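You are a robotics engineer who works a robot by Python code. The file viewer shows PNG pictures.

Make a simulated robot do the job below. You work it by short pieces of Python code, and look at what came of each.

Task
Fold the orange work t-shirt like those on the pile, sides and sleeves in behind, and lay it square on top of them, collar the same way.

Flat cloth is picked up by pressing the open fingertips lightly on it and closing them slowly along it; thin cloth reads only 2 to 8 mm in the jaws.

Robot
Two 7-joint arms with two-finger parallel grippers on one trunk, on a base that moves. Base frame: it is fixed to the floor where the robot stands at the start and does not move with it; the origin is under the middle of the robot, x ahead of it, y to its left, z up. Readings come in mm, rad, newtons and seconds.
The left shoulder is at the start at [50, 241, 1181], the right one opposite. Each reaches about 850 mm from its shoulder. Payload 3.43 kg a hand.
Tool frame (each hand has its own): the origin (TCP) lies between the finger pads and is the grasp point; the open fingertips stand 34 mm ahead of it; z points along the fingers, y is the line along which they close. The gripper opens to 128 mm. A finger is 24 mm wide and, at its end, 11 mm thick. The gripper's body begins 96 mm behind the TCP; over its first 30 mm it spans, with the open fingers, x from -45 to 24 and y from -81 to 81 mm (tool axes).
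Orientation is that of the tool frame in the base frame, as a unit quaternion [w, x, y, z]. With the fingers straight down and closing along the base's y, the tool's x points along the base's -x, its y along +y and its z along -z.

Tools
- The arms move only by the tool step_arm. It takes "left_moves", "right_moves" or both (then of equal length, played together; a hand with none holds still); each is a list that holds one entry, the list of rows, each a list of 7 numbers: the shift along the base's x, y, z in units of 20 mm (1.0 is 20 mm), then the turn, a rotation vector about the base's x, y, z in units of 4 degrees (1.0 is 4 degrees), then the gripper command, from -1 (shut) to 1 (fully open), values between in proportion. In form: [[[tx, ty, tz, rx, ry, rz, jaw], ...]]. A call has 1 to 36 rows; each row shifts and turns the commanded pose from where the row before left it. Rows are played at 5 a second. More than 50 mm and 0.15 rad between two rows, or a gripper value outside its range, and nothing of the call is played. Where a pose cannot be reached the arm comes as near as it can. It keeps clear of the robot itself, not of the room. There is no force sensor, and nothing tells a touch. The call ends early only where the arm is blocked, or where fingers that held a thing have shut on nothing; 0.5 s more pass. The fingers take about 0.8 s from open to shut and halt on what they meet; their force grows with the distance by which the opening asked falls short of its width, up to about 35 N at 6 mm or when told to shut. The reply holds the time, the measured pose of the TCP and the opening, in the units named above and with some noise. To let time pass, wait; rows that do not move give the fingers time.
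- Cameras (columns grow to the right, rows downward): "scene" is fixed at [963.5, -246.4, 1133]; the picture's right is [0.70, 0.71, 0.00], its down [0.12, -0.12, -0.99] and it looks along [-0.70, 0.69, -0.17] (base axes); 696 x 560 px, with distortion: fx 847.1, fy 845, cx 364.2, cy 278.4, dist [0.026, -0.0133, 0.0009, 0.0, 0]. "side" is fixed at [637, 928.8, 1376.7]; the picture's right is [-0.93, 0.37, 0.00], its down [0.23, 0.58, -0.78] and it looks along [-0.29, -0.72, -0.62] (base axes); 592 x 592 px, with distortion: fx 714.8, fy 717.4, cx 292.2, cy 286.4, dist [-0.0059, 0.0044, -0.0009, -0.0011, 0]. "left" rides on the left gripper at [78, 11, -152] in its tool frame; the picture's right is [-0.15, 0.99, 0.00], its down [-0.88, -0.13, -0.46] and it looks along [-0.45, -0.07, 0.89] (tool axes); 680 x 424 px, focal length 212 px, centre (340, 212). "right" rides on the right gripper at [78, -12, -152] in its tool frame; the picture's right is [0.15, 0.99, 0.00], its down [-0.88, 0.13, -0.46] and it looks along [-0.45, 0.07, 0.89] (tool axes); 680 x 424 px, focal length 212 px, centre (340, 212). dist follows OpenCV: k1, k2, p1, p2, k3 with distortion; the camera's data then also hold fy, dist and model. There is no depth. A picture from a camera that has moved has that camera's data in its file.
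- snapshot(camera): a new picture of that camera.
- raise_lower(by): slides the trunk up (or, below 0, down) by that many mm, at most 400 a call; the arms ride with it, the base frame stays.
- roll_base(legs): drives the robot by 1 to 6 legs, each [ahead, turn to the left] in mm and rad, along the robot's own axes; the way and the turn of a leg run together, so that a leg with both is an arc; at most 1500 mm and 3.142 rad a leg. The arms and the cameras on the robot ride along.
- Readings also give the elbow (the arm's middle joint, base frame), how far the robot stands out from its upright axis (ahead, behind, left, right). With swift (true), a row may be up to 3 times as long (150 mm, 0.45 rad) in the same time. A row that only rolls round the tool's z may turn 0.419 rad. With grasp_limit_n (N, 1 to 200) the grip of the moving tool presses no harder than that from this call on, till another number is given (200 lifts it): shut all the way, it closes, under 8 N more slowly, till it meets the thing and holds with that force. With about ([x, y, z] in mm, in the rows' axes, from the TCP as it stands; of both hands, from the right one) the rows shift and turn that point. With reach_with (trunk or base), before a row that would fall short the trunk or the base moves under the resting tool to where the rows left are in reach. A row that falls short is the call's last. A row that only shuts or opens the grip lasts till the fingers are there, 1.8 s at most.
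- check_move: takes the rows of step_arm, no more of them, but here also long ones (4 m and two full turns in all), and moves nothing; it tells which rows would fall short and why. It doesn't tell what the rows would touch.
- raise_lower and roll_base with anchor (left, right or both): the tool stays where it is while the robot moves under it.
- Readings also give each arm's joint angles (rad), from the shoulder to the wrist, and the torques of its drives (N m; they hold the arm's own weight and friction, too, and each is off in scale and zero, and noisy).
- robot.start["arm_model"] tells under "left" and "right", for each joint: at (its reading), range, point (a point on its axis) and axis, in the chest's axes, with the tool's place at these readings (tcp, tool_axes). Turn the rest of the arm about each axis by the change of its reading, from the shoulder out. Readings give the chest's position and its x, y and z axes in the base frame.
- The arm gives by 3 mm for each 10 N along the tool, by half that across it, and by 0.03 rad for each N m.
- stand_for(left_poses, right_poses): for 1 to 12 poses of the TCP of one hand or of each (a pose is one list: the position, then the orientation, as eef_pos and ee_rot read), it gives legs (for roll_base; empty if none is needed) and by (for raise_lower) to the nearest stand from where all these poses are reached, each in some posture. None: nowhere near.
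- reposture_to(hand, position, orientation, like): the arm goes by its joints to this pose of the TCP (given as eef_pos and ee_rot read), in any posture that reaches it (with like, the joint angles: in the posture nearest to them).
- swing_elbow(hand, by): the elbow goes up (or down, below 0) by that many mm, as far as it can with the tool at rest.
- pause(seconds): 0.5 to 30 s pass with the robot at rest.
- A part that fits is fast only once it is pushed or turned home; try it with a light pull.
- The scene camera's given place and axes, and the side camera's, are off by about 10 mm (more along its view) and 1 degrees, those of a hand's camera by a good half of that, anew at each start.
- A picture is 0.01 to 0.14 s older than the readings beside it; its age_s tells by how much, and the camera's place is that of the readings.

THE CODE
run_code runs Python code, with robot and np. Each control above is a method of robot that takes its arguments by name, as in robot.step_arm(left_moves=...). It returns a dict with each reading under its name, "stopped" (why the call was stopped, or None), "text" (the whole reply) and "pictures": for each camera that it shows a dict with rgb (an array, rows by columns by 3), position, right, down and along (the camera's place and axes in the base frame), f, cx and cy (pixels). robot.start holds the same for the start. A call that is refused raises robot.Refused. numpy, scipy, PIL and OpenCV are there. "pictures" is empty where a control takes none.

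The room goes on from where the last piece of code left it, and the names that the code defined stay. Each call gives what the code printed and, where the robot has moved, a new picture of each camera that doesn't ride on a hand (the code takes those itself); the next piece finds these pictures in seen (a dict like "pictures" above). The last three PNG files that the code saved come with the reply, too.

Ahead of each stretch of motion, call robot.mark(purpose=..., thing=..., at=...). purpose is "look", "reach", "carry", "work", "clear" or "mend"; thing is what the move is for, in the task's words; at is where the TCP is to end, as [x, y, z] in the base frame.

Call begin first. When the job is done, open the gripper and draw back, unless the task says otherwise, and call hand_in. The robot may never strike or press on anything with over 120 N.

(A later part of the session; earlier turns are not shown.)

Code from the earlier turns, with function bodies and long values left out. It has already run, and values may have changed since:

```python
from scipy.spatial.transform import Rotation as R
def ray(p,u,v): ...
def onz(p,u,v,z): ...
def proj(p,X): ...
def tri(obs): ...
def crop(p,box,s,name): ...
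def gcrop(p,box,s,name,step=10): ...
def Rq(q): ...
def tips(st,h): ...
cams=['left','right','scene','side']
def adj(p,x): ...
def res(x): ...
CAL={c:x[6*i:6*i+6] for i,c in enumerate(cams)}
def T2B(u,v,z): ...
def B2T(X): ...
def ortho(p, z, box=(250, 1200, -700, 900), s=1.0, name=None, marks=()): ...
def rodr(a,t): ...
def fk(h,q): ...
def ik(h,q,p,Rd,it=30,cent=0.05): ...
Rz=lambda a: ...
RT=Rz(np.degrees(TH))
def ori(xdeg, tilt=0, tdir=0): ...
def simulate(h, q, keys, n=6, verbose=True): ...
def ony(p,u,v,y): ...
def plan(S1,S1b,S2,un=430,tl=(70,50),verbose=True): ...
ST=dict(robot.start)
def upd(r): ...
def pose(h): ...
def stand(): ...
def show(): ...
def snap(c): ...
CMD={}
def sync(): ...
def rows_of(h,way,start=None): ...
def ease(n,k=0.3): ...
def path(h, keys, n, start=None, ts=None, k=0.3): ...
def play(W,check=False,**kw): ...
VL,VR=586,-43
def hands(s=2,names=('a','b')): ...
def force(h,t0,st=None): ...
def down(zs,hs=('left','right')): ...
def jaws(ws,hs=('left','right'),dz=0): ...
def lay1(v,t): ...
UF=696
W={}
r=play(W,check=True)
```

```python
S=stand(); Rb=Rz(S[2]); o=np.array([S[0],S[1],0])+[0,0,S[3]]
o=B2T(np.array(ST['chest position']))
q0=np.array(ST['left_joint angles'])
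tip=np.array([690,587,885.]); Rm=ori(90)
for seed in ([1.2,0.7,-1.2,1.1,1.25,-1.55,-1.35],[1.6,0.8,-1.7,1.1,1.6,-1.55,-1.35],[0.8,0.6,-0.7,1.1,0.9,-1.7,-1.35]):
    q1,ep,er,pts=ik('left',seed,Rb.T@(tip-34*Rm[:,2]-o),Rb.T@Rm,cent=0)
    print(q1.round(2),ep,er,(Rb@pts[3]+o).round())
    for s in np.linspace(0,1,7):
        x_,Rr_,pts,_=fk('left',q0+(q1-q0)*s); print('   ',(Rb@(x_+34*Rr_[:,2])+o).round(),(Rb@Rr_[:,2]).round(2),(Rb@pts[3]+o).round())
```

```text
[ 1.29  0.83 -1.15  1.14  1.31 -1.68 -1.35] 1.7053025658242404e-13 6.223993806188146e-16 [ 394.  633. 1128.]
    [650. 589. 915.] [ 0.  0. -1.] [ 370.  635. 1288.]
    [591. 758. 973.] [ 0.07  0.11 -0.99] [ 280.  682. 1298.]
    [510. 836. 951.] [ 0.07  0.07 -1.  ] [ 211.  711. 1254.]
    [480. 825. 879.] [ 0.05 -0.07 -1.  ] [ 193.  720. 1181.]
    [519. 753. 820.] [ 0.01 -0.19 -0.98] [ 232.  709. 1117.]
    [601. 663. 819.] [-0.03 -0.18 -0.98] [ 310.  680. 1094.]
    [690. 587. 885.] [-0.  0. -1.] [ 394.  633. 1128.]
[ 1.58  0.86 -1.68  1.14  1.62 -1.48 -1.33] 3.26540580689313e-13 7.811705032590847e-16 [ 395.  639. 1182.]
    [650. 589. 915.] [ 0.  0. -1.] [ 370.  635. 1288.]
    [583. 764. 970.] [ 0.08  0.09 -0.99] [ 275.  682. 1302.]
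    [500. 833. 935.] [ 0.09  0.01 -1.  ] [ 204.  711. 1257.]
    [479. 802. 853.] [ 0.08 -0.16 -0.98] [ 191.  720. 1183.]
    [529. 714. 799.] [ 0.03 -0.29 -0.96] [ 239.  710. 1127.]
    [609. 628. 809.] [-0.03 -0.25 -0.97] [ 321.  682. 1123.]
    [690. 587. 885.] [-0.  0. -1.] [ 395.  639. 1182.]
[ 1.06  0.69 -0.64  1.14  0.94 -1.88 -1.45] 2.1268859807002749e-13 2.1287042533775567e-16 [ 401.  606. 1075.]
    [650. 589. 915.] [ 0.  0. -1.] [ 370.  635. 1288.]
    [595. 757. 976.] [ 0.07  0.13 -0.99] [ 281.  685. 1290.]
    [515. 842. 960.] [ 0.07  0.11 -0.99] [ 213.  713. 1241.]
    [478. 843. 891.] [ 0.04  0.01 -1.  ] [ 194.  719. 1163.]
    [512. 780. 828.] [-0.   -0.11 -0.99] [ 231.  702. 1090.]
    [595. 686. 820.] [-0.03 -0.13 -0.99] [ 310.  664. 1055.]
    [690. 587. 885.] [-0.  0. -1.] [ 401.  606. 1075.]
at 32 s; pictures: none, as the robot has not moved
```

```python
def quat(Rm):
    x_,y_,z_,w_=R.from_matrix(RT@Rm).as_quat(); return [float(w_),float(x_),float(y_),float(z_)]
tip=np.array([690,587,945.])
q1,ep,er,pts=ik('left',[1.3,0.8,-1.1,1.1,1.3,-1.7,-1.35],Rb.T@(tip-34*Rm[:,2]-o),Rb.T@Rm,cent=0); print(q1.round(2))
print([ (Rb@(fk('left',q0+(q1-q0)*s)[0])+o-[0,0,34]).round().tolist() for s in np.linspace(0,1,7)])
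robot.mark(purpose='reach',thing='orange work t-shirt, far fold line at shoulder and hem',at=T2B(UF,587,836).round().tolist())
r=upd(robot.reposture_to(hand='left',position=T2B(690,587,979).tolist(),orientation=quat(ori(90)),like=q1.tolist())); show()
CMD['left']=(*pose('left'),60)
W={}
for h,v in(('left',587),('right',-41)):
    w1=path(h,[((UF-3,v,860),ori(90),60),((UF,v,808),ori(90),60)],8)
    w1+=[(np.array([UF,v,z]),ori(90),60) for z in(803,800,799)]
    W[h]=w1
r=play(W,check=True)
if 'every row is in reach' in r['text']:
    play(W)
    if all(1<(pose(h)[0]-CMD[h][0])[2]<6 for h in W):
        robot.mark(purpose='work',thing='orange work t-shirt: pinch the far fold line',at=T2B(UF,588,836).round().tolist())
        play(jaws([53,46,39,32,25,18,11,4,0,0],dz=0.3))
    P7=hands()
```

```text
[ 1.38  0.82 -1.1   1.13  1.31 -1.81 -1.35]
[[650.0, 589.0, 915.0], [588.0, 752.0, 981.0], [508.0, 829.0, 964.0], [482.0, 821.0, 899.0], [527.0, 754.0, 850.0], [609.0, 666.0, 862.0], [690.0, 587.0, 945.0]]
t 36.9 stopped None stand [ 147.6  169.1    2.2 1181. ]
left tip [689.5 588.  944.6] z [-0.  0. -1.] x [-0.  1.  0.] w 59.4 q [1.35, 0.8, -1.03, 1.13, 1.26, -1.84, -1.36] tq [15.5, 1.71, 5.92, 1.79, 0.08, 0.03, 0.04] elb [ 402.  628. 1140.]
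right tip [650.  -44.8 915.1] z [ 0. -0. -1.] x [-0.  1. -0.] w 59.4 q [1.51, 0.77, -1.48, 1.63, -1.61, 1.63, -0.68] tq [12.55, -1.0, 5.06, -0.09, 0.03, 0.08, -0.06] elb [ 446. -266. 1169.]
left_moves 11 max step 22.2 max turn 0.001
right_moves 11 max step 20.9 max turn 0.0
every row is in reach
left_moves 11 max step 22.2 max turn 0.001
right_moves 11 max step 20.9 max turn 0.0
t 39.4 stopped None stand [ 147.6  169.1    2.2 1181.1]
left tip [695.7 586.9 802. ] z [ 0.01  0.   -1.  ] x [0. 1. 0.] w 59.4 q [1.12, 0.76, -1.08, 1.03, 1.21, -1.54, -1.41] tq [13.18, 2.16, 4.22, 1.52, 0.02, -0.01, 0.02] elb [ 397.  617. 1086.]
right tip [696.2 -41.9 802.1] z [ 0. -0. -1.] x [-0.  1. -0.] w 59.4 q [1.34, 0.62, -1.54, 1.32, -1.73, 1.42, -0.83] tq [11.56, -1.66, 3.68, 0.69, 0.02, -0.14, -0.04] elb [ 466. -227. 1120.]
left meas-cmd [-0.3 -0.1  3. ]
right meas-cmd [ 0.2 -0.9  3.1]
left_moves 10 max step 0.3 max turn 0.0
right_moves 10 max step 0.3 max turn 0.0
t 49.8 stopped None stand [ 147.6  169.1    2.2 1181. ]
left tip [696.1 586.3 802.1] z [ 0.01 -0.   -1.  ] x [ 0.  1. -0.] w 4.0 q [1.12, 0.76, -1.08, 1.03, 1.21, -1.54, -1.41] tq [13.44, 3.55, 4.44, 1.42, -0.2, -0.09, 0.02] elb [ 396.  618. 1086.]
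right tip [696.1 -41.  802.2] z [ 0.01 -0.   -1.  ] x [ 0.  1. -0.] w 4.2 q [1.34, 0.62, -1.54, 1.33, -1.74, 1.42, -0.82] tq [11.43, -0.5, 3.1, 1.07, 0.01, 0.1, 0.02] elb [ 465. -228. 1120.]
left meas-cmd [ 0.1 -0.7  2.8]
right meas-cmd [ 0.1 -0.   2.9]
at 50 s; pictures: scene, side, a.png, b.png
```

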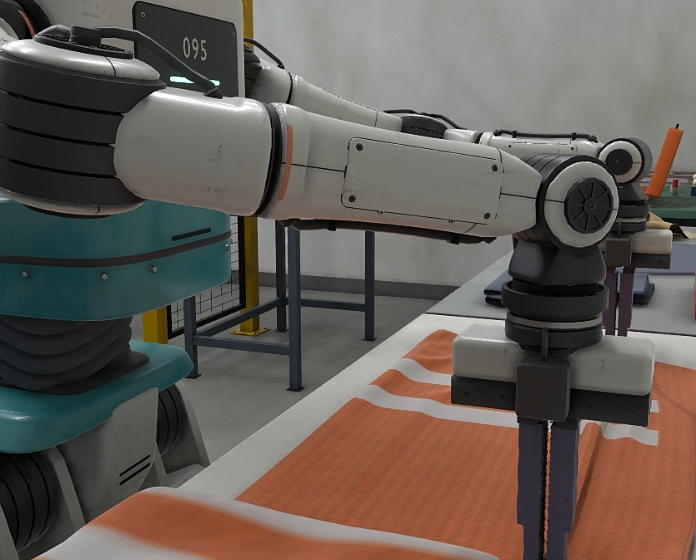

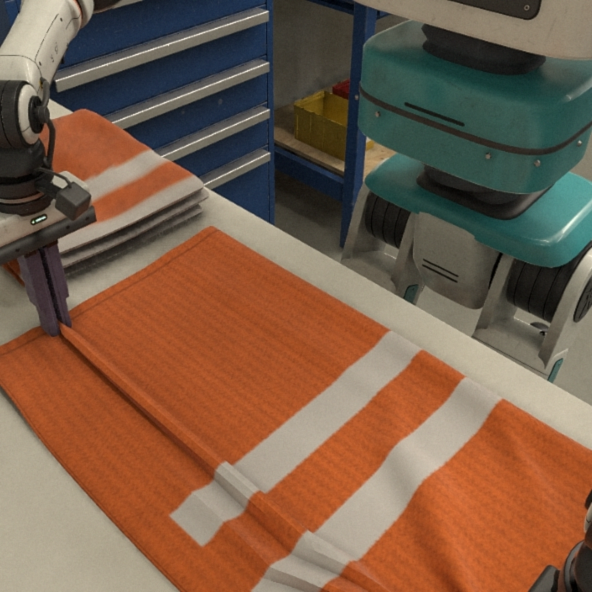

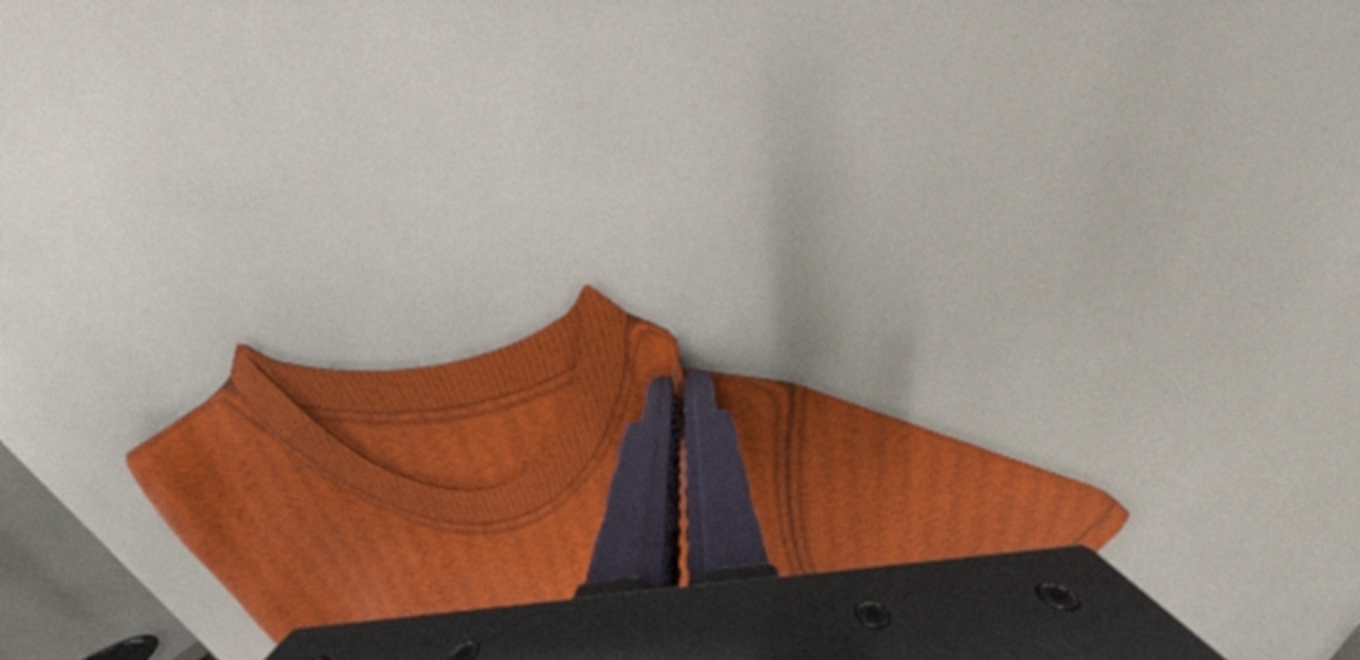

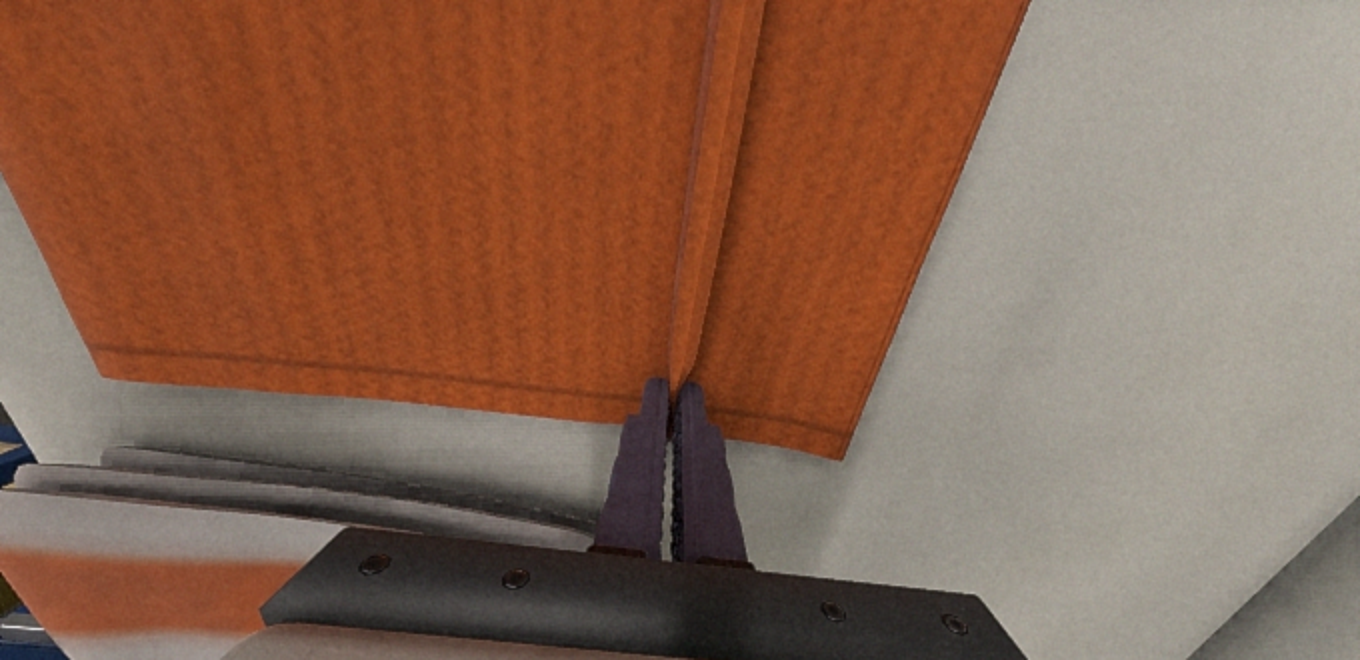

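```python
def lift2(v,t): return [((674,v,877),ori(90,0,0),0),((617,v,967),ori(90,t*.3,0),0),((545,v,1028),ori(90,t*.7,0),0),((478,v,1058),ori(90,t,0),0)]
robot.mark(purpose='work',thing='orange work t-shirt: lift the far fold line so the side and sleeve hang',at=T2B(474,588,1092).round().tolist())
for tl,tr in((12,5),(18,8),(22,3)):
    W={h:path(h,lift2(v,t),20,k=0.25) for h,v,t in(('left',589,tl),('right',-42,tr))}
    r=play(W,check=True)
    if 'every row is in reach' in r['text']:
        play(W); P8=hands(); break
```

```text
left_moves 20 max step 22.9 max turn 0.02
right_moves 20 max step 22.6 max turn 0.008
every row is in reach
left_moves 20 max step 22.9 max turn 0.02
right_moves 20 max step 22.6 max turn 0.008
t 54.3 stopped None stand [ 147.6  169.1    2.2 1180.8]
left tip [ 478.1  588.6 1058.1] z [ 0.21 -0.   -0.98] x [ 0.  1. -0.] w 4.0 q [1.26, 1.6, -0.74, 2.14, 1.76, -1.81, -1.04] tq [5.29, 2.91, 6.36, -1.56, -0.28, 0.16, 0.06] elb [ 183.  720. 1193.]
right tip [ 478.1  -42.5 1057.8] z [ 0.09 -0.   -1.  ] x [-0.  1. -0.] w 4.2 q [1.81, 1.01, -1.25, 2.28, -1.21, 1.86, -0.21] tq [8.48, -3.35, 3.34, -3.75, -0.17, 0.21, -0.03] elb [ 387. -319. 1230.]
left meas-cmd [ 0.1 -0.4  0.1]
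right meas-cmd [ 0.1 -0.5 -0.2]
at 55 s; pictures: scene, side, a.png, b.png
```

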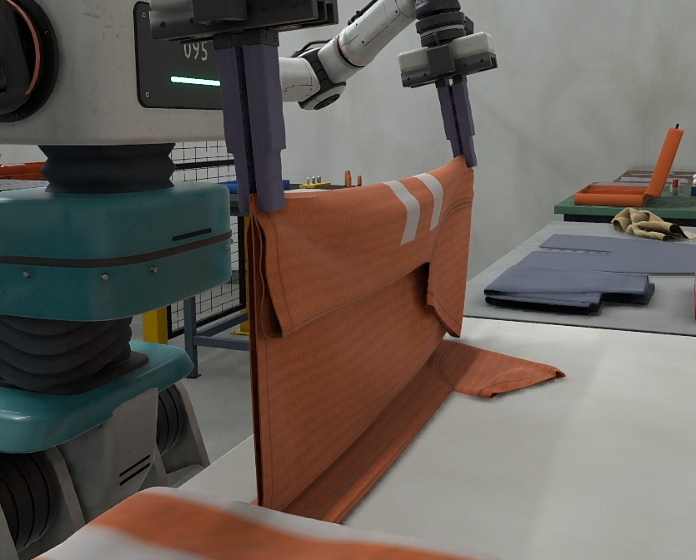

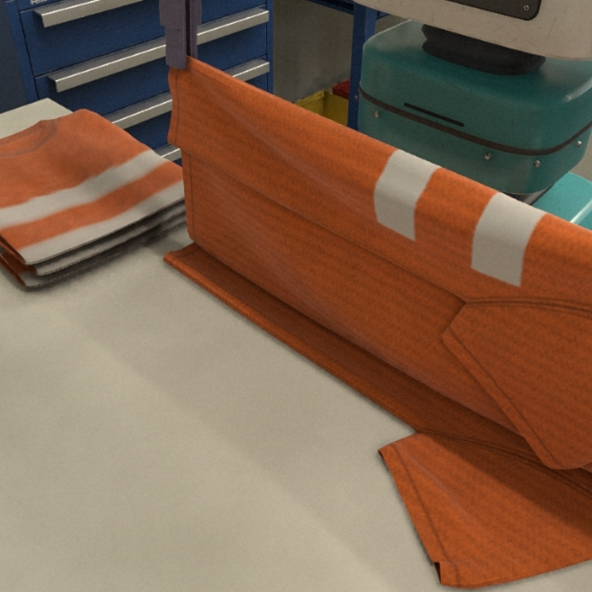

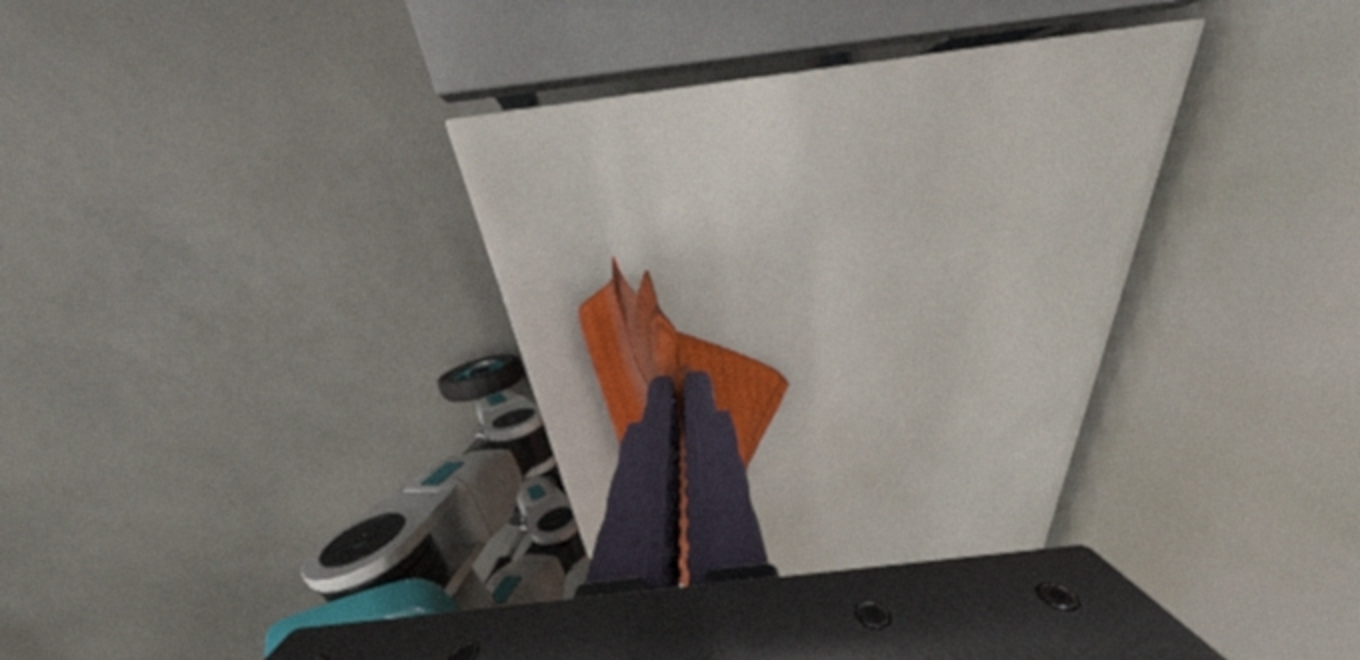

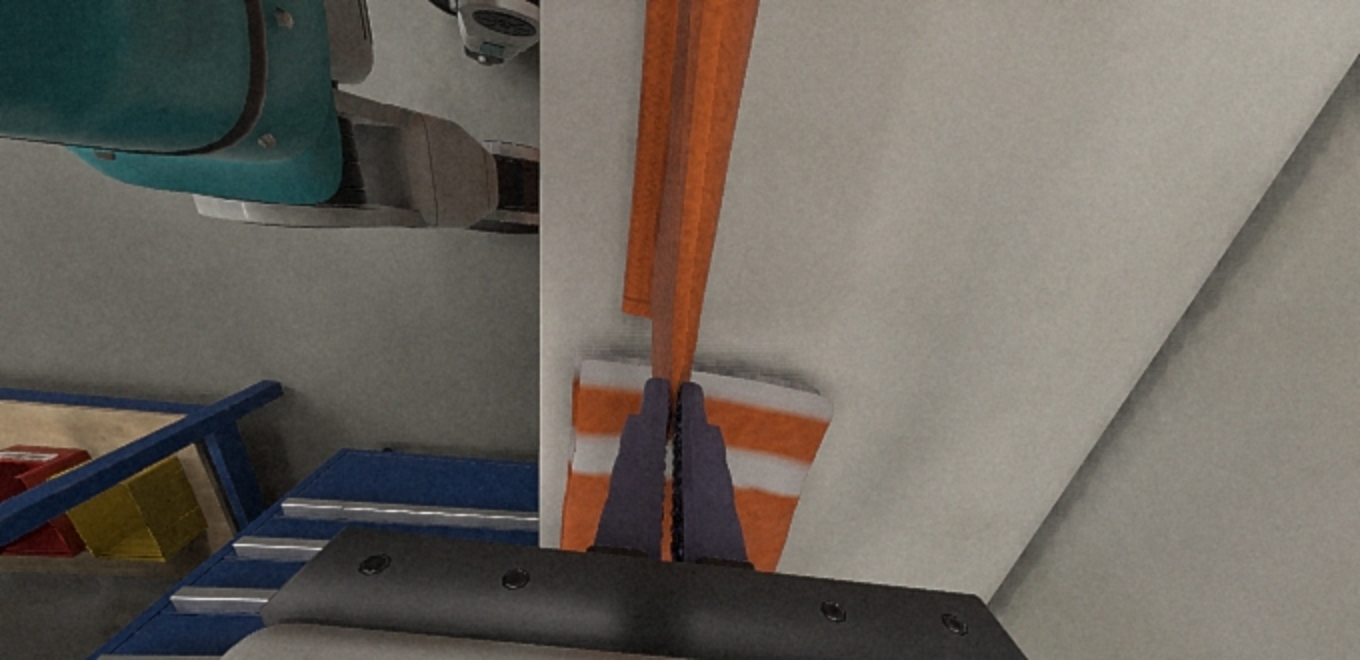

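```python
sc=adj(seen['scene'],CAL['scene']); sd=adj(seen['side'],CAL['side'])
gcrop(sc,(390,230,590,420),6,'a.png',step=20)
gcrop(sd,(360,280,592,592),4,'b.png',step=20)
X,r=tri([(sc,458,337),(sd,570,468)]); print(B2T(X),r)
X,r=tri([(sc,565,375),(sd,452,586)]); print(B2T(X),r)
print('near fold', B2T(onz(P8['left'],290,154,808)),B2T(onz(P8['right'],311.5,156,806)))
```

```text
[491.66561649 496.20797248 832.82182049] [array([-1.9, -1.8]), array([-2. ,  3.4])]
[641.66942356 475.12626799 799.30856412] [array([-1.3, -0.8]), array([-1.3,  1.8])]
near fold [431.83357129 594.93124018 808.        ] [450.36625825 -58.75823169 806.        ]
at 55 s; pictures: a.png, b.png
```

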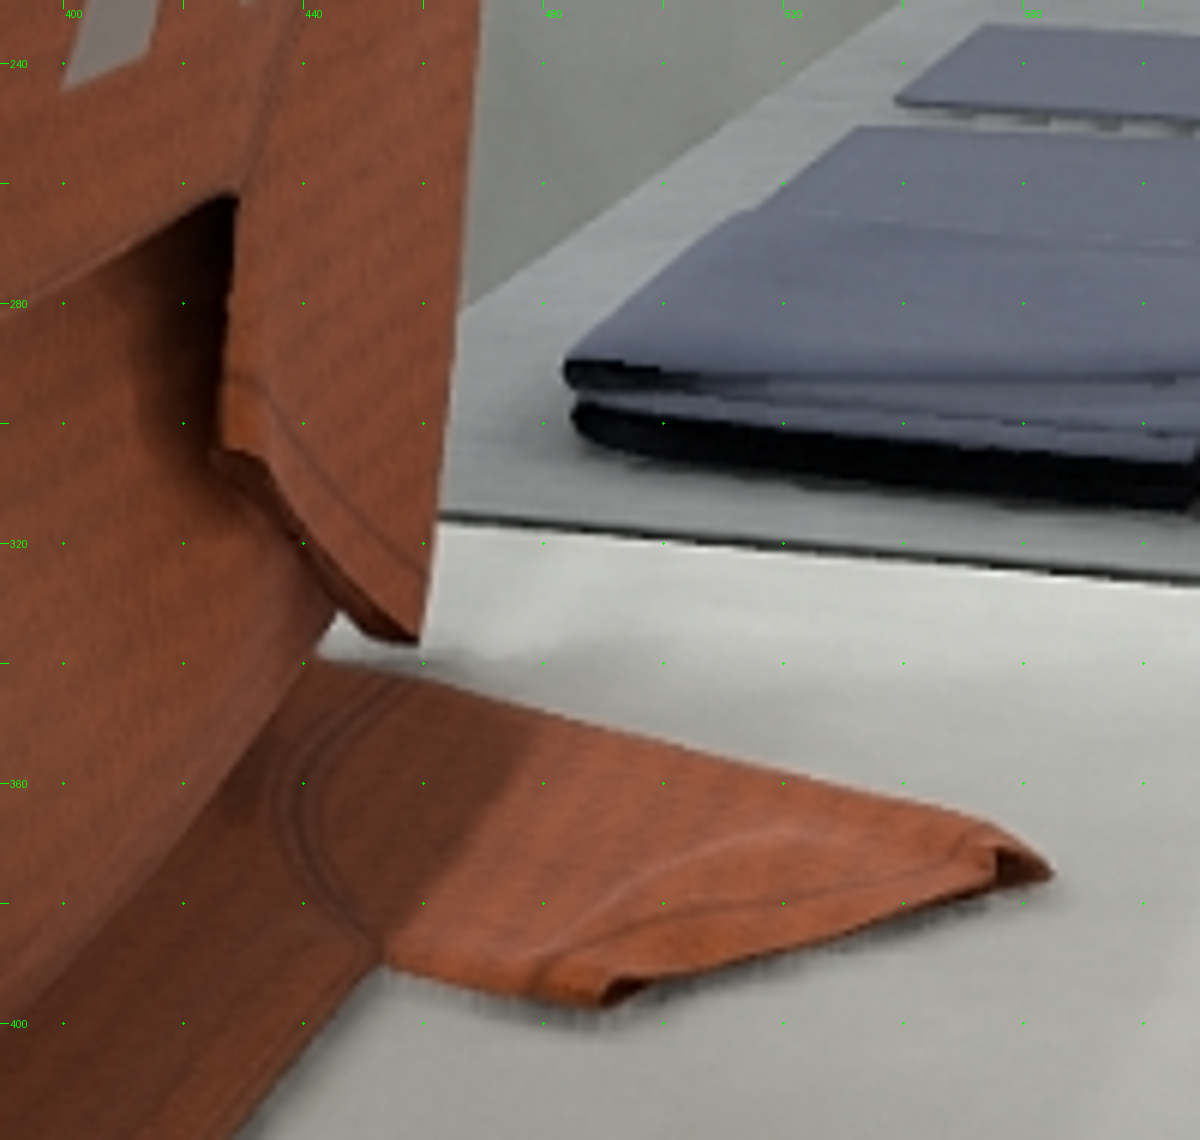

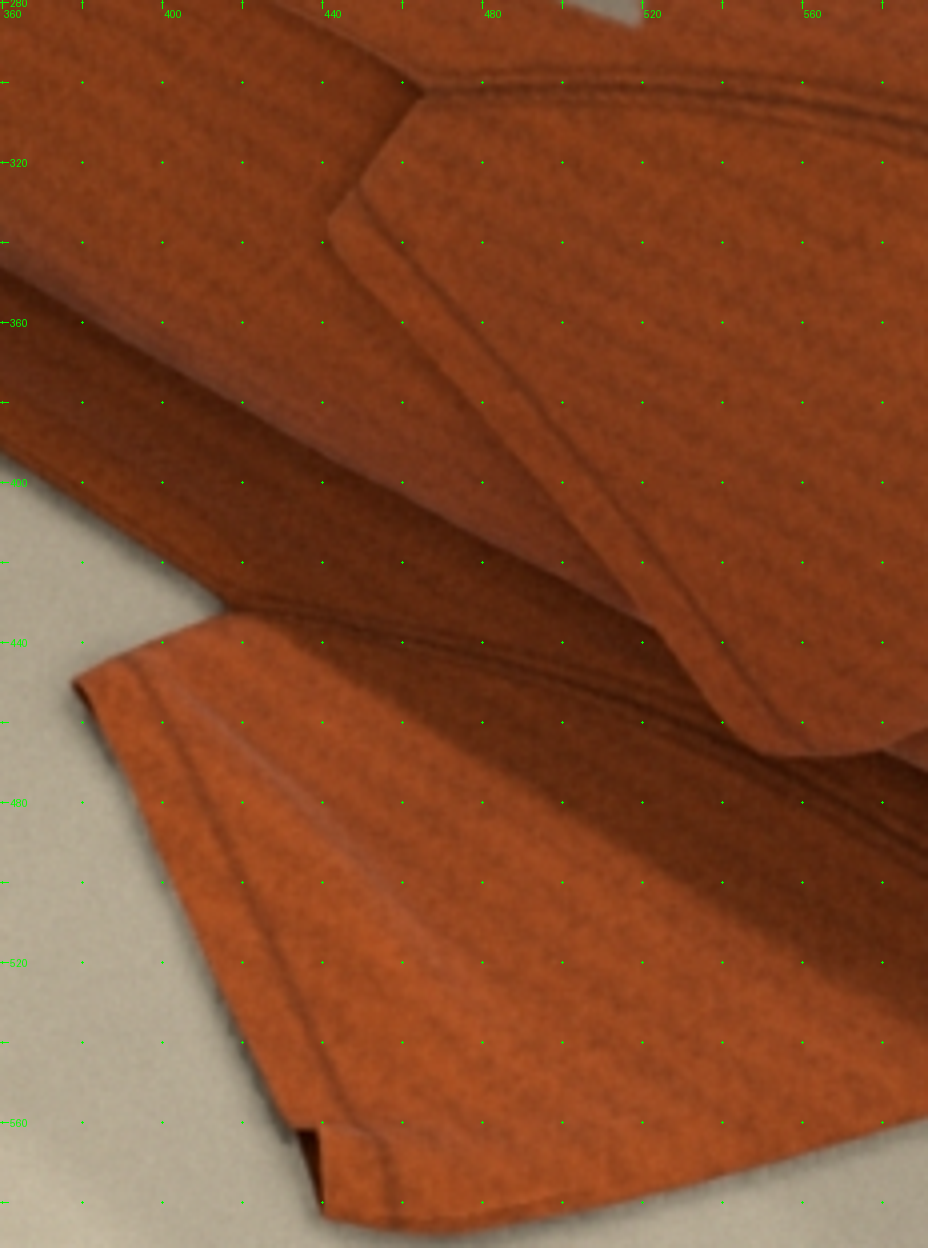

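```python
ortho(sd,804,box=(400,700,-120,560),s=2,name='a.png')
ortho(P8['left'],806,box=(360,720,350,700),s=2.5,name='b.png')
ortho(P8['right'],806,box=(360,720,-150,250),s=2.5,name='c.png')
X,r=tri([(sc,452.5,390),(sd,417,431)]); print('pit',B2T(X),r)
```

```text
pit [524.9775174  355.36339406 800.17026869] [array([0.2, 0.2]), array([ 0.2, -0.3])]
at 55 s; pictures: a.png, b.png, c.png
```

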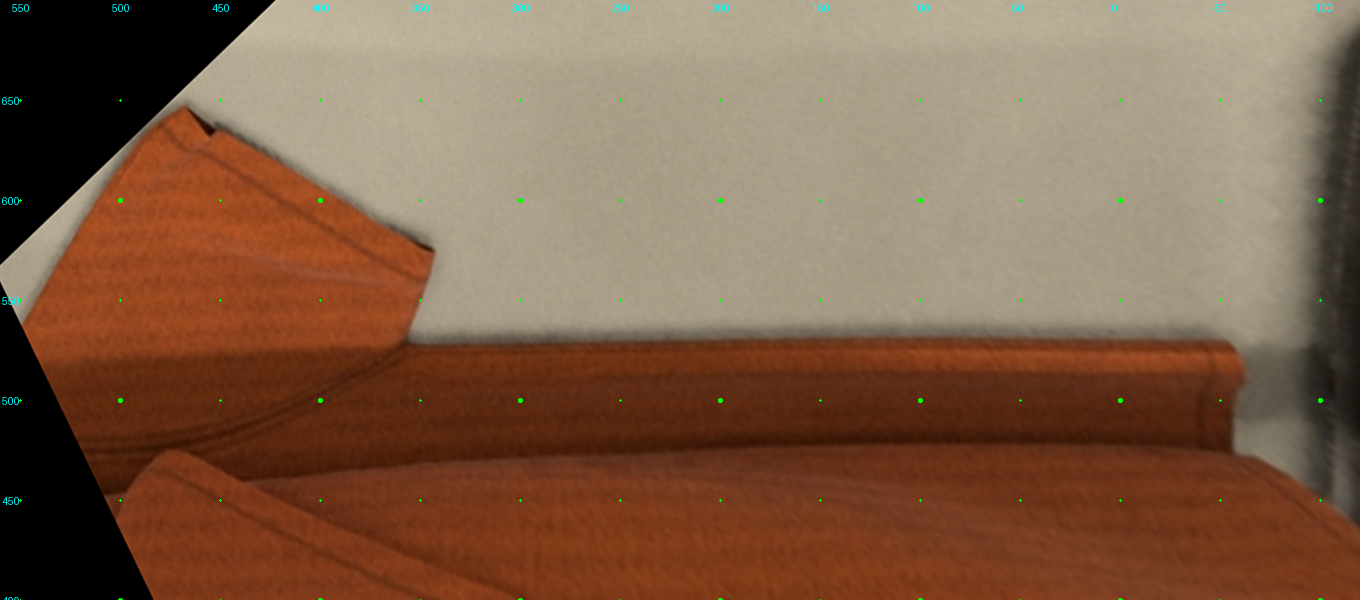

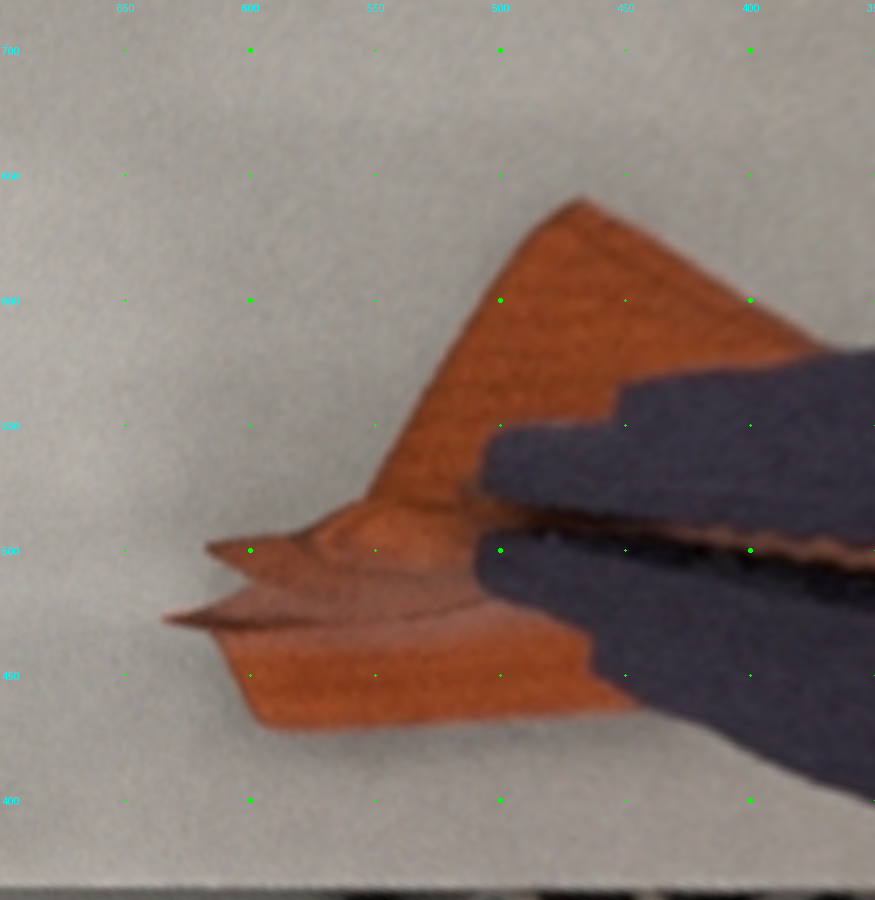

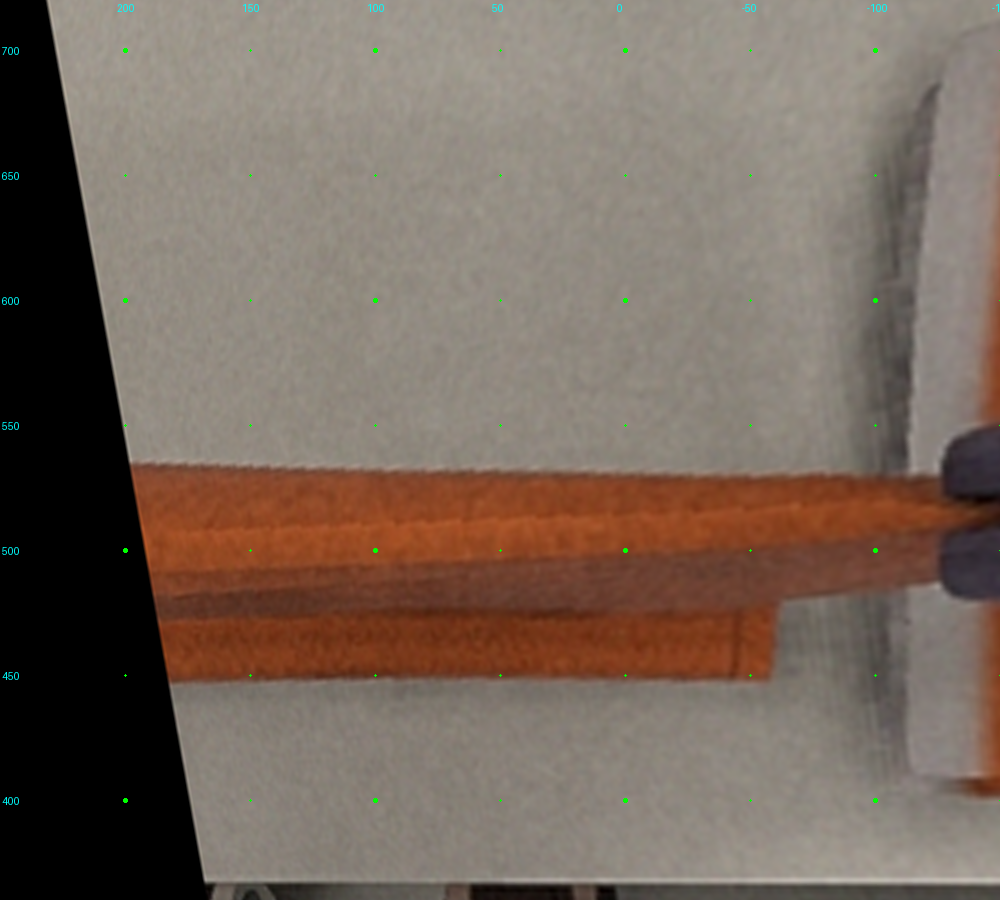

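```python
def lay2(v,t0,t1,u0=433): return [((u0+6,v,1054),ori(90,t0,0),0),((u0,v,1038),ori(90,t0,0),0),((484,v,992),ori(90,t0*.6,0),0),((565,v,918),ori(90,0,0),0),((636,v,849),ori(90,t1*.7,180),0),((670,v,814),ori(90,t1,180),0)]
robot.mark(purpose='work',thing='orange work t-shirt: fold the far side and sleeve in behind',at=T2B(676,588,848).round().tolist())
for tl,tr,u0 in((12,2,433),(15,0,433),(15,0,442)):
    W={h:path(h,lay2(v,t,10,u0),26,k=0.15) for h,v,t in(('left',589,tl),('right',-42,tr))}
    r=play(W,check=True)
    if 'every row is in reach' in r['text']:
        play(W); P9=hands(); break
```

```text
left_moves 26 max step 19.8 max turn 0.02
right_moves 26 max step 19.4 max turn 0.02
every row is in reach
left_moves 26 max step 19.8 max turn 0.02
right_moves 26 max step 19.4 max turn 0.02
t 61.1 stopped None stand [ 147.6  169.1    2.2 1181. ]
left tip [670.  588.6 814.3] z [-0.17 -0.   -0.99] x [ 0.  1. -0.] w 4.0 q [1.21, 0.69, -1.15, 0.88, 1.26, -1.7, -1.47] tq [16.45, 2.35, 4.45, 1.1, 0.01, -0.24, -0.03] elb [ 416.  601. 1099.]
right tip [669.9 -42.8 814.3] z [-0.17 -0.   -0.98] x [-0.  1.  0.] w 4.2 q [1.36, 0.58, -1.54, 1.22, -1.6, 1.57, -0.9] tq [14.13, 0.16, 4.02, 1.54, 0.01, 0.19, 0.03] elb [ 474. -214. 1125.]
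left meas-cmd [-0.  -0.4  0.3]
right meas-cmd [-0.1 -0.8  0.3]
at 62 s; pictures: scene, side, a.png, b.png
```

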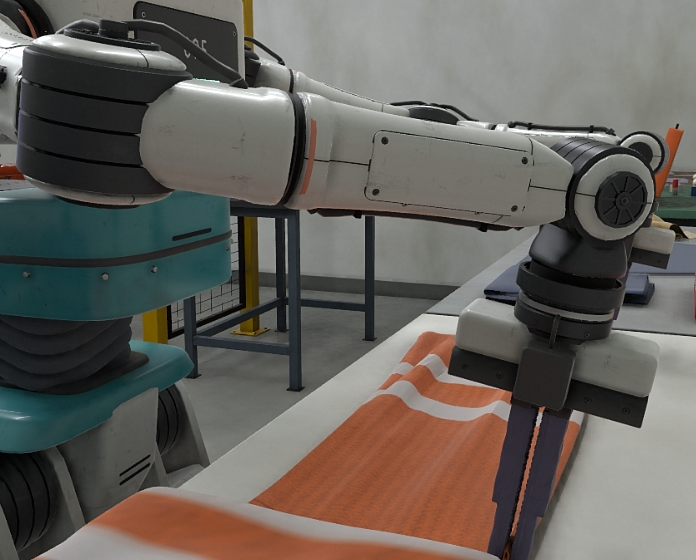

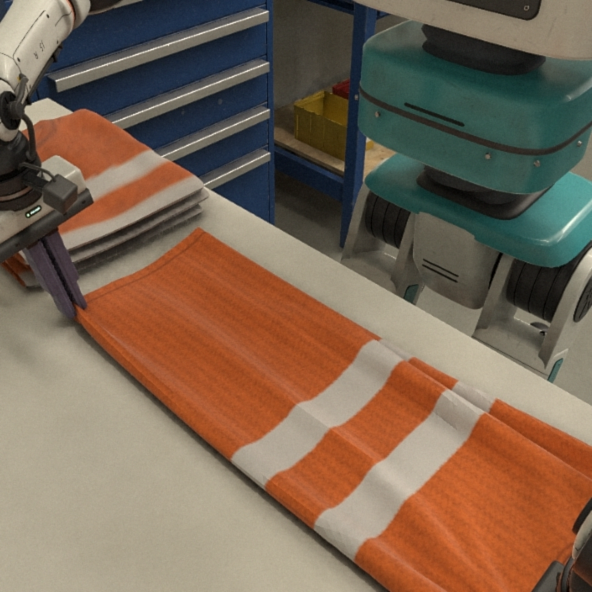

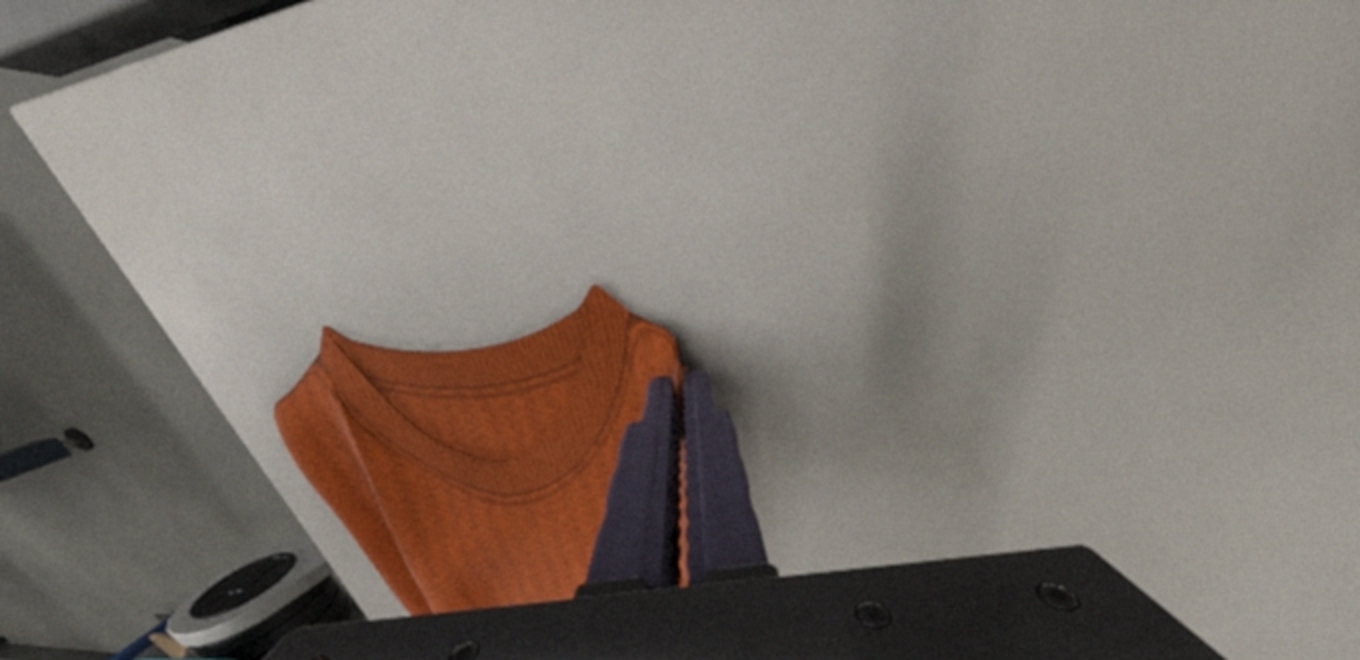

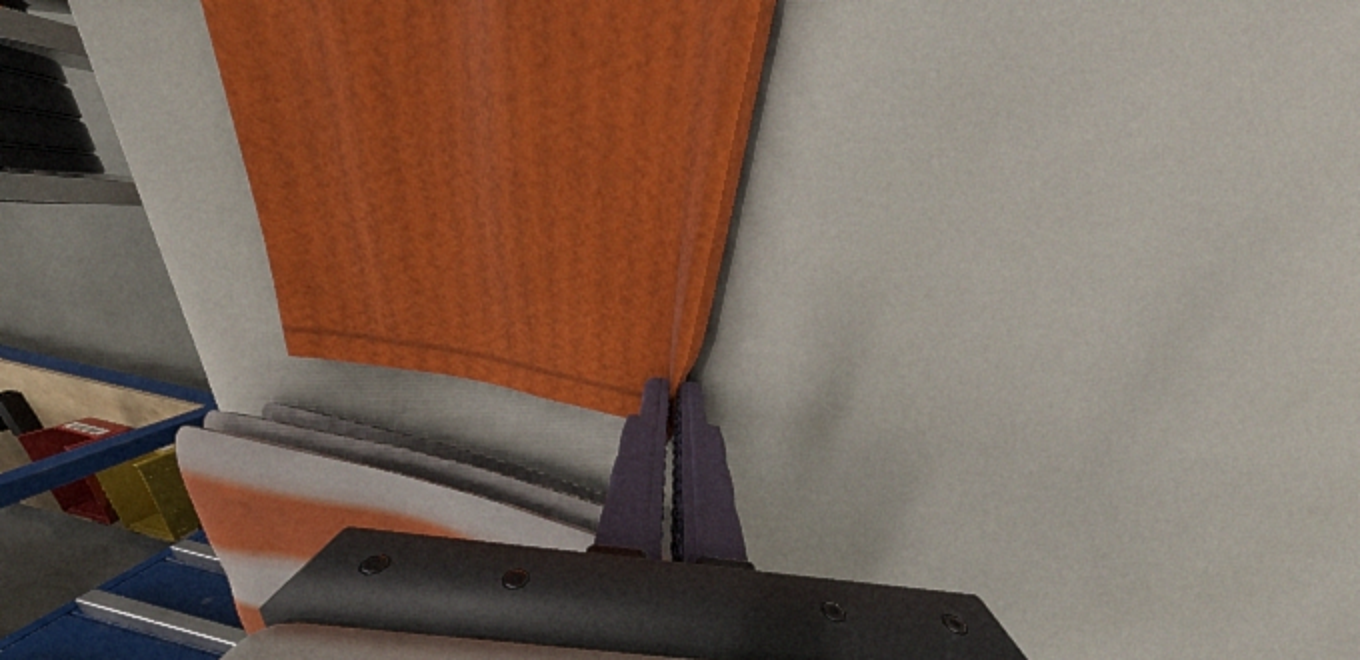

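```python
sc=adj(seen['scene'],CAL['scene']); sd=adj(seen['side'],CAL['side'])
ortho(sd,808,box=(380,780,-120,620),s=1.8,name='a.png')
ortho(P9['left'],808,box=(380,780,400,700),s=2.5,name='b.png')
gcrop(sc,(230,310,610,560),4,'c.png',step=20)
print(B2T(onz(P9['right'],144,177,806)),B2T(onz(P9['right'],388,0,808)),B2T(onz(P9['right'],101,0,808)))
```

```text
[443.40677189 -66.03658126 806.        ] [684.9299556  110.66858601 808.        ] [451.84033264  89.04830049 808.        ]
at 62 s; pictures: a.png, b.png, c.png
```

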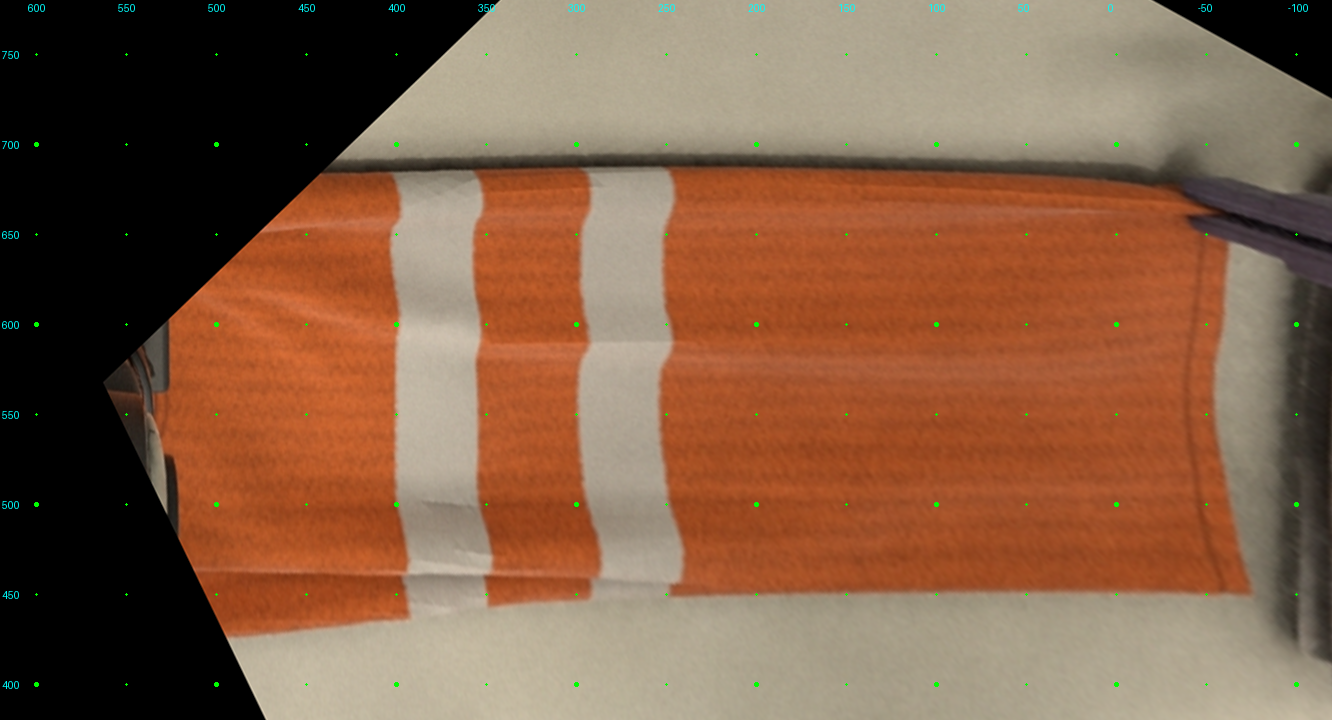

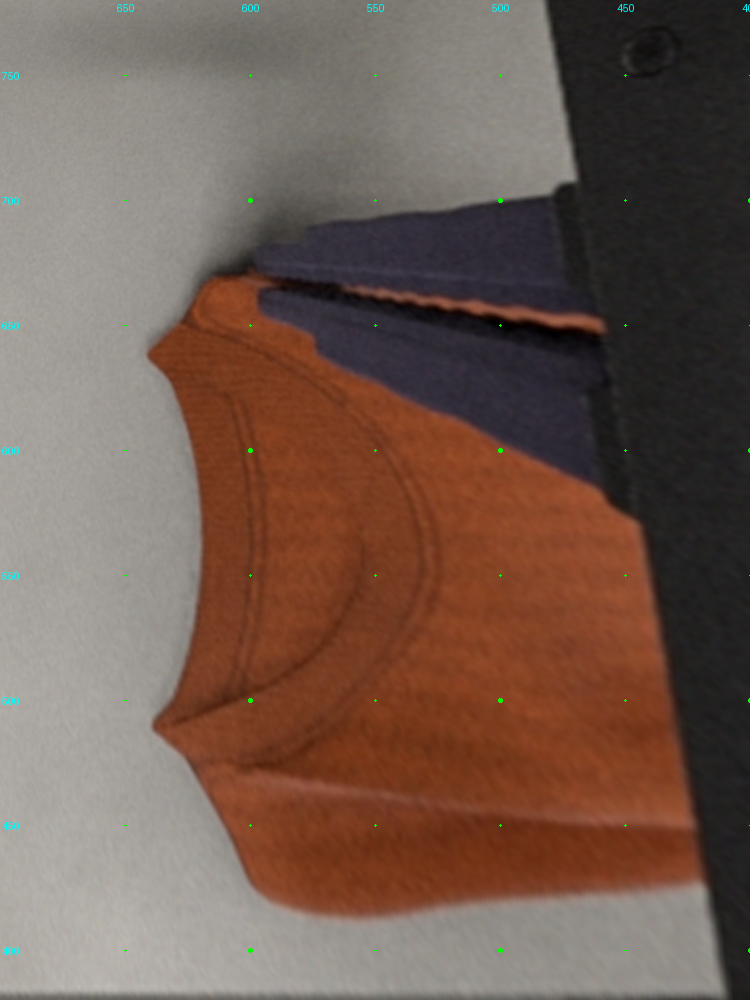

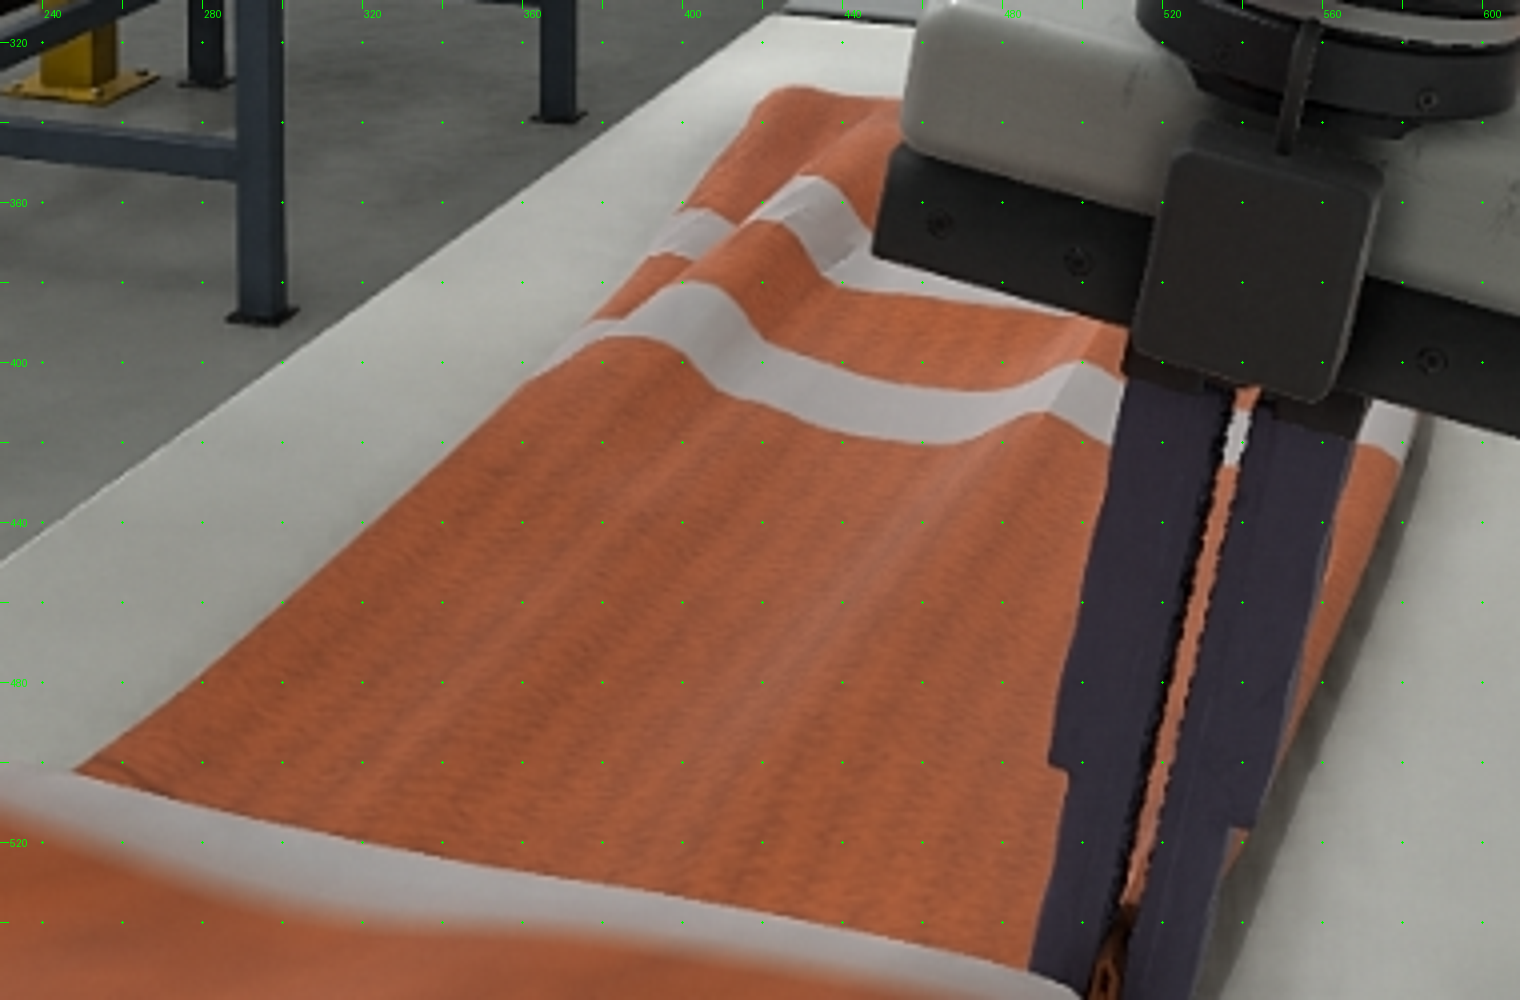

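```python
robot.mark(purpose='work',thing='orange work t-shirt: draw the far fold taut',at=T2B(692,589,848).round().tolist())
W={'left':path('left',[((687,589,815),ori(90,10,180),0)],7),'right':path('right',[((706,-42,815),ori(90,10,180),0)],7)}
r=play(W,check=True)
if 'every row is in reach' in r['text']:
    play(W); P10={c:snap(c) for c in cams}
    ortho(P10['side'],808,box=(380,780,-120,620),s=1.8,name='a.png')
    ortho(P10['left'],808,box=(380,780,400,700),s=2.5,name='b.png')
    gcrop(P10['scene'],(230,310,610,560),4,'c.png',step=20)
```

```text
left_moves 7 max step 3.2 max turn 0.0
right_moves 7 max step 6.7 max turn 0.0
every row is in reach
left_moves 7 max step 3.2 max turn 0.0
right_moves 7 max step 6.7 max turn 0.0
t 63.8 stopped None stand [ 147.6  169.1    2.2 1181. ]
left tip [686.5 588.5 815.9] z [-0.17 -0.   -0.99] x [ 0.  1. -0.] w 4.0 q [1.25, 0.61, -1.16, 0.73, 1.24, -1.69, -1.54] tq [16.72, 2.26, 4.22, 1.73, -0.08, -0.16, 0.03] elb [ 432.  582. 1104.]
right tip [706.6 -42.5 815.8] z [-0.17 -0.   -0.98] x [-0.  1.  0.] w 4.2 q [1.38, 0.45, -1.53, 0.96, -1.6, 1.58, -1.03] tq [15.01, -1.12, 3.63, 0.82, -0.11, 0.11, 0.05] elb [ 489. -180. 1126.]
left meas-cmd [-0.5 -0.5  0.9]
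right meas-cmd [ 0.6 -0.5  0.8]
at 64 s; pictures: scene, side, a.png, b.png, c.png
```

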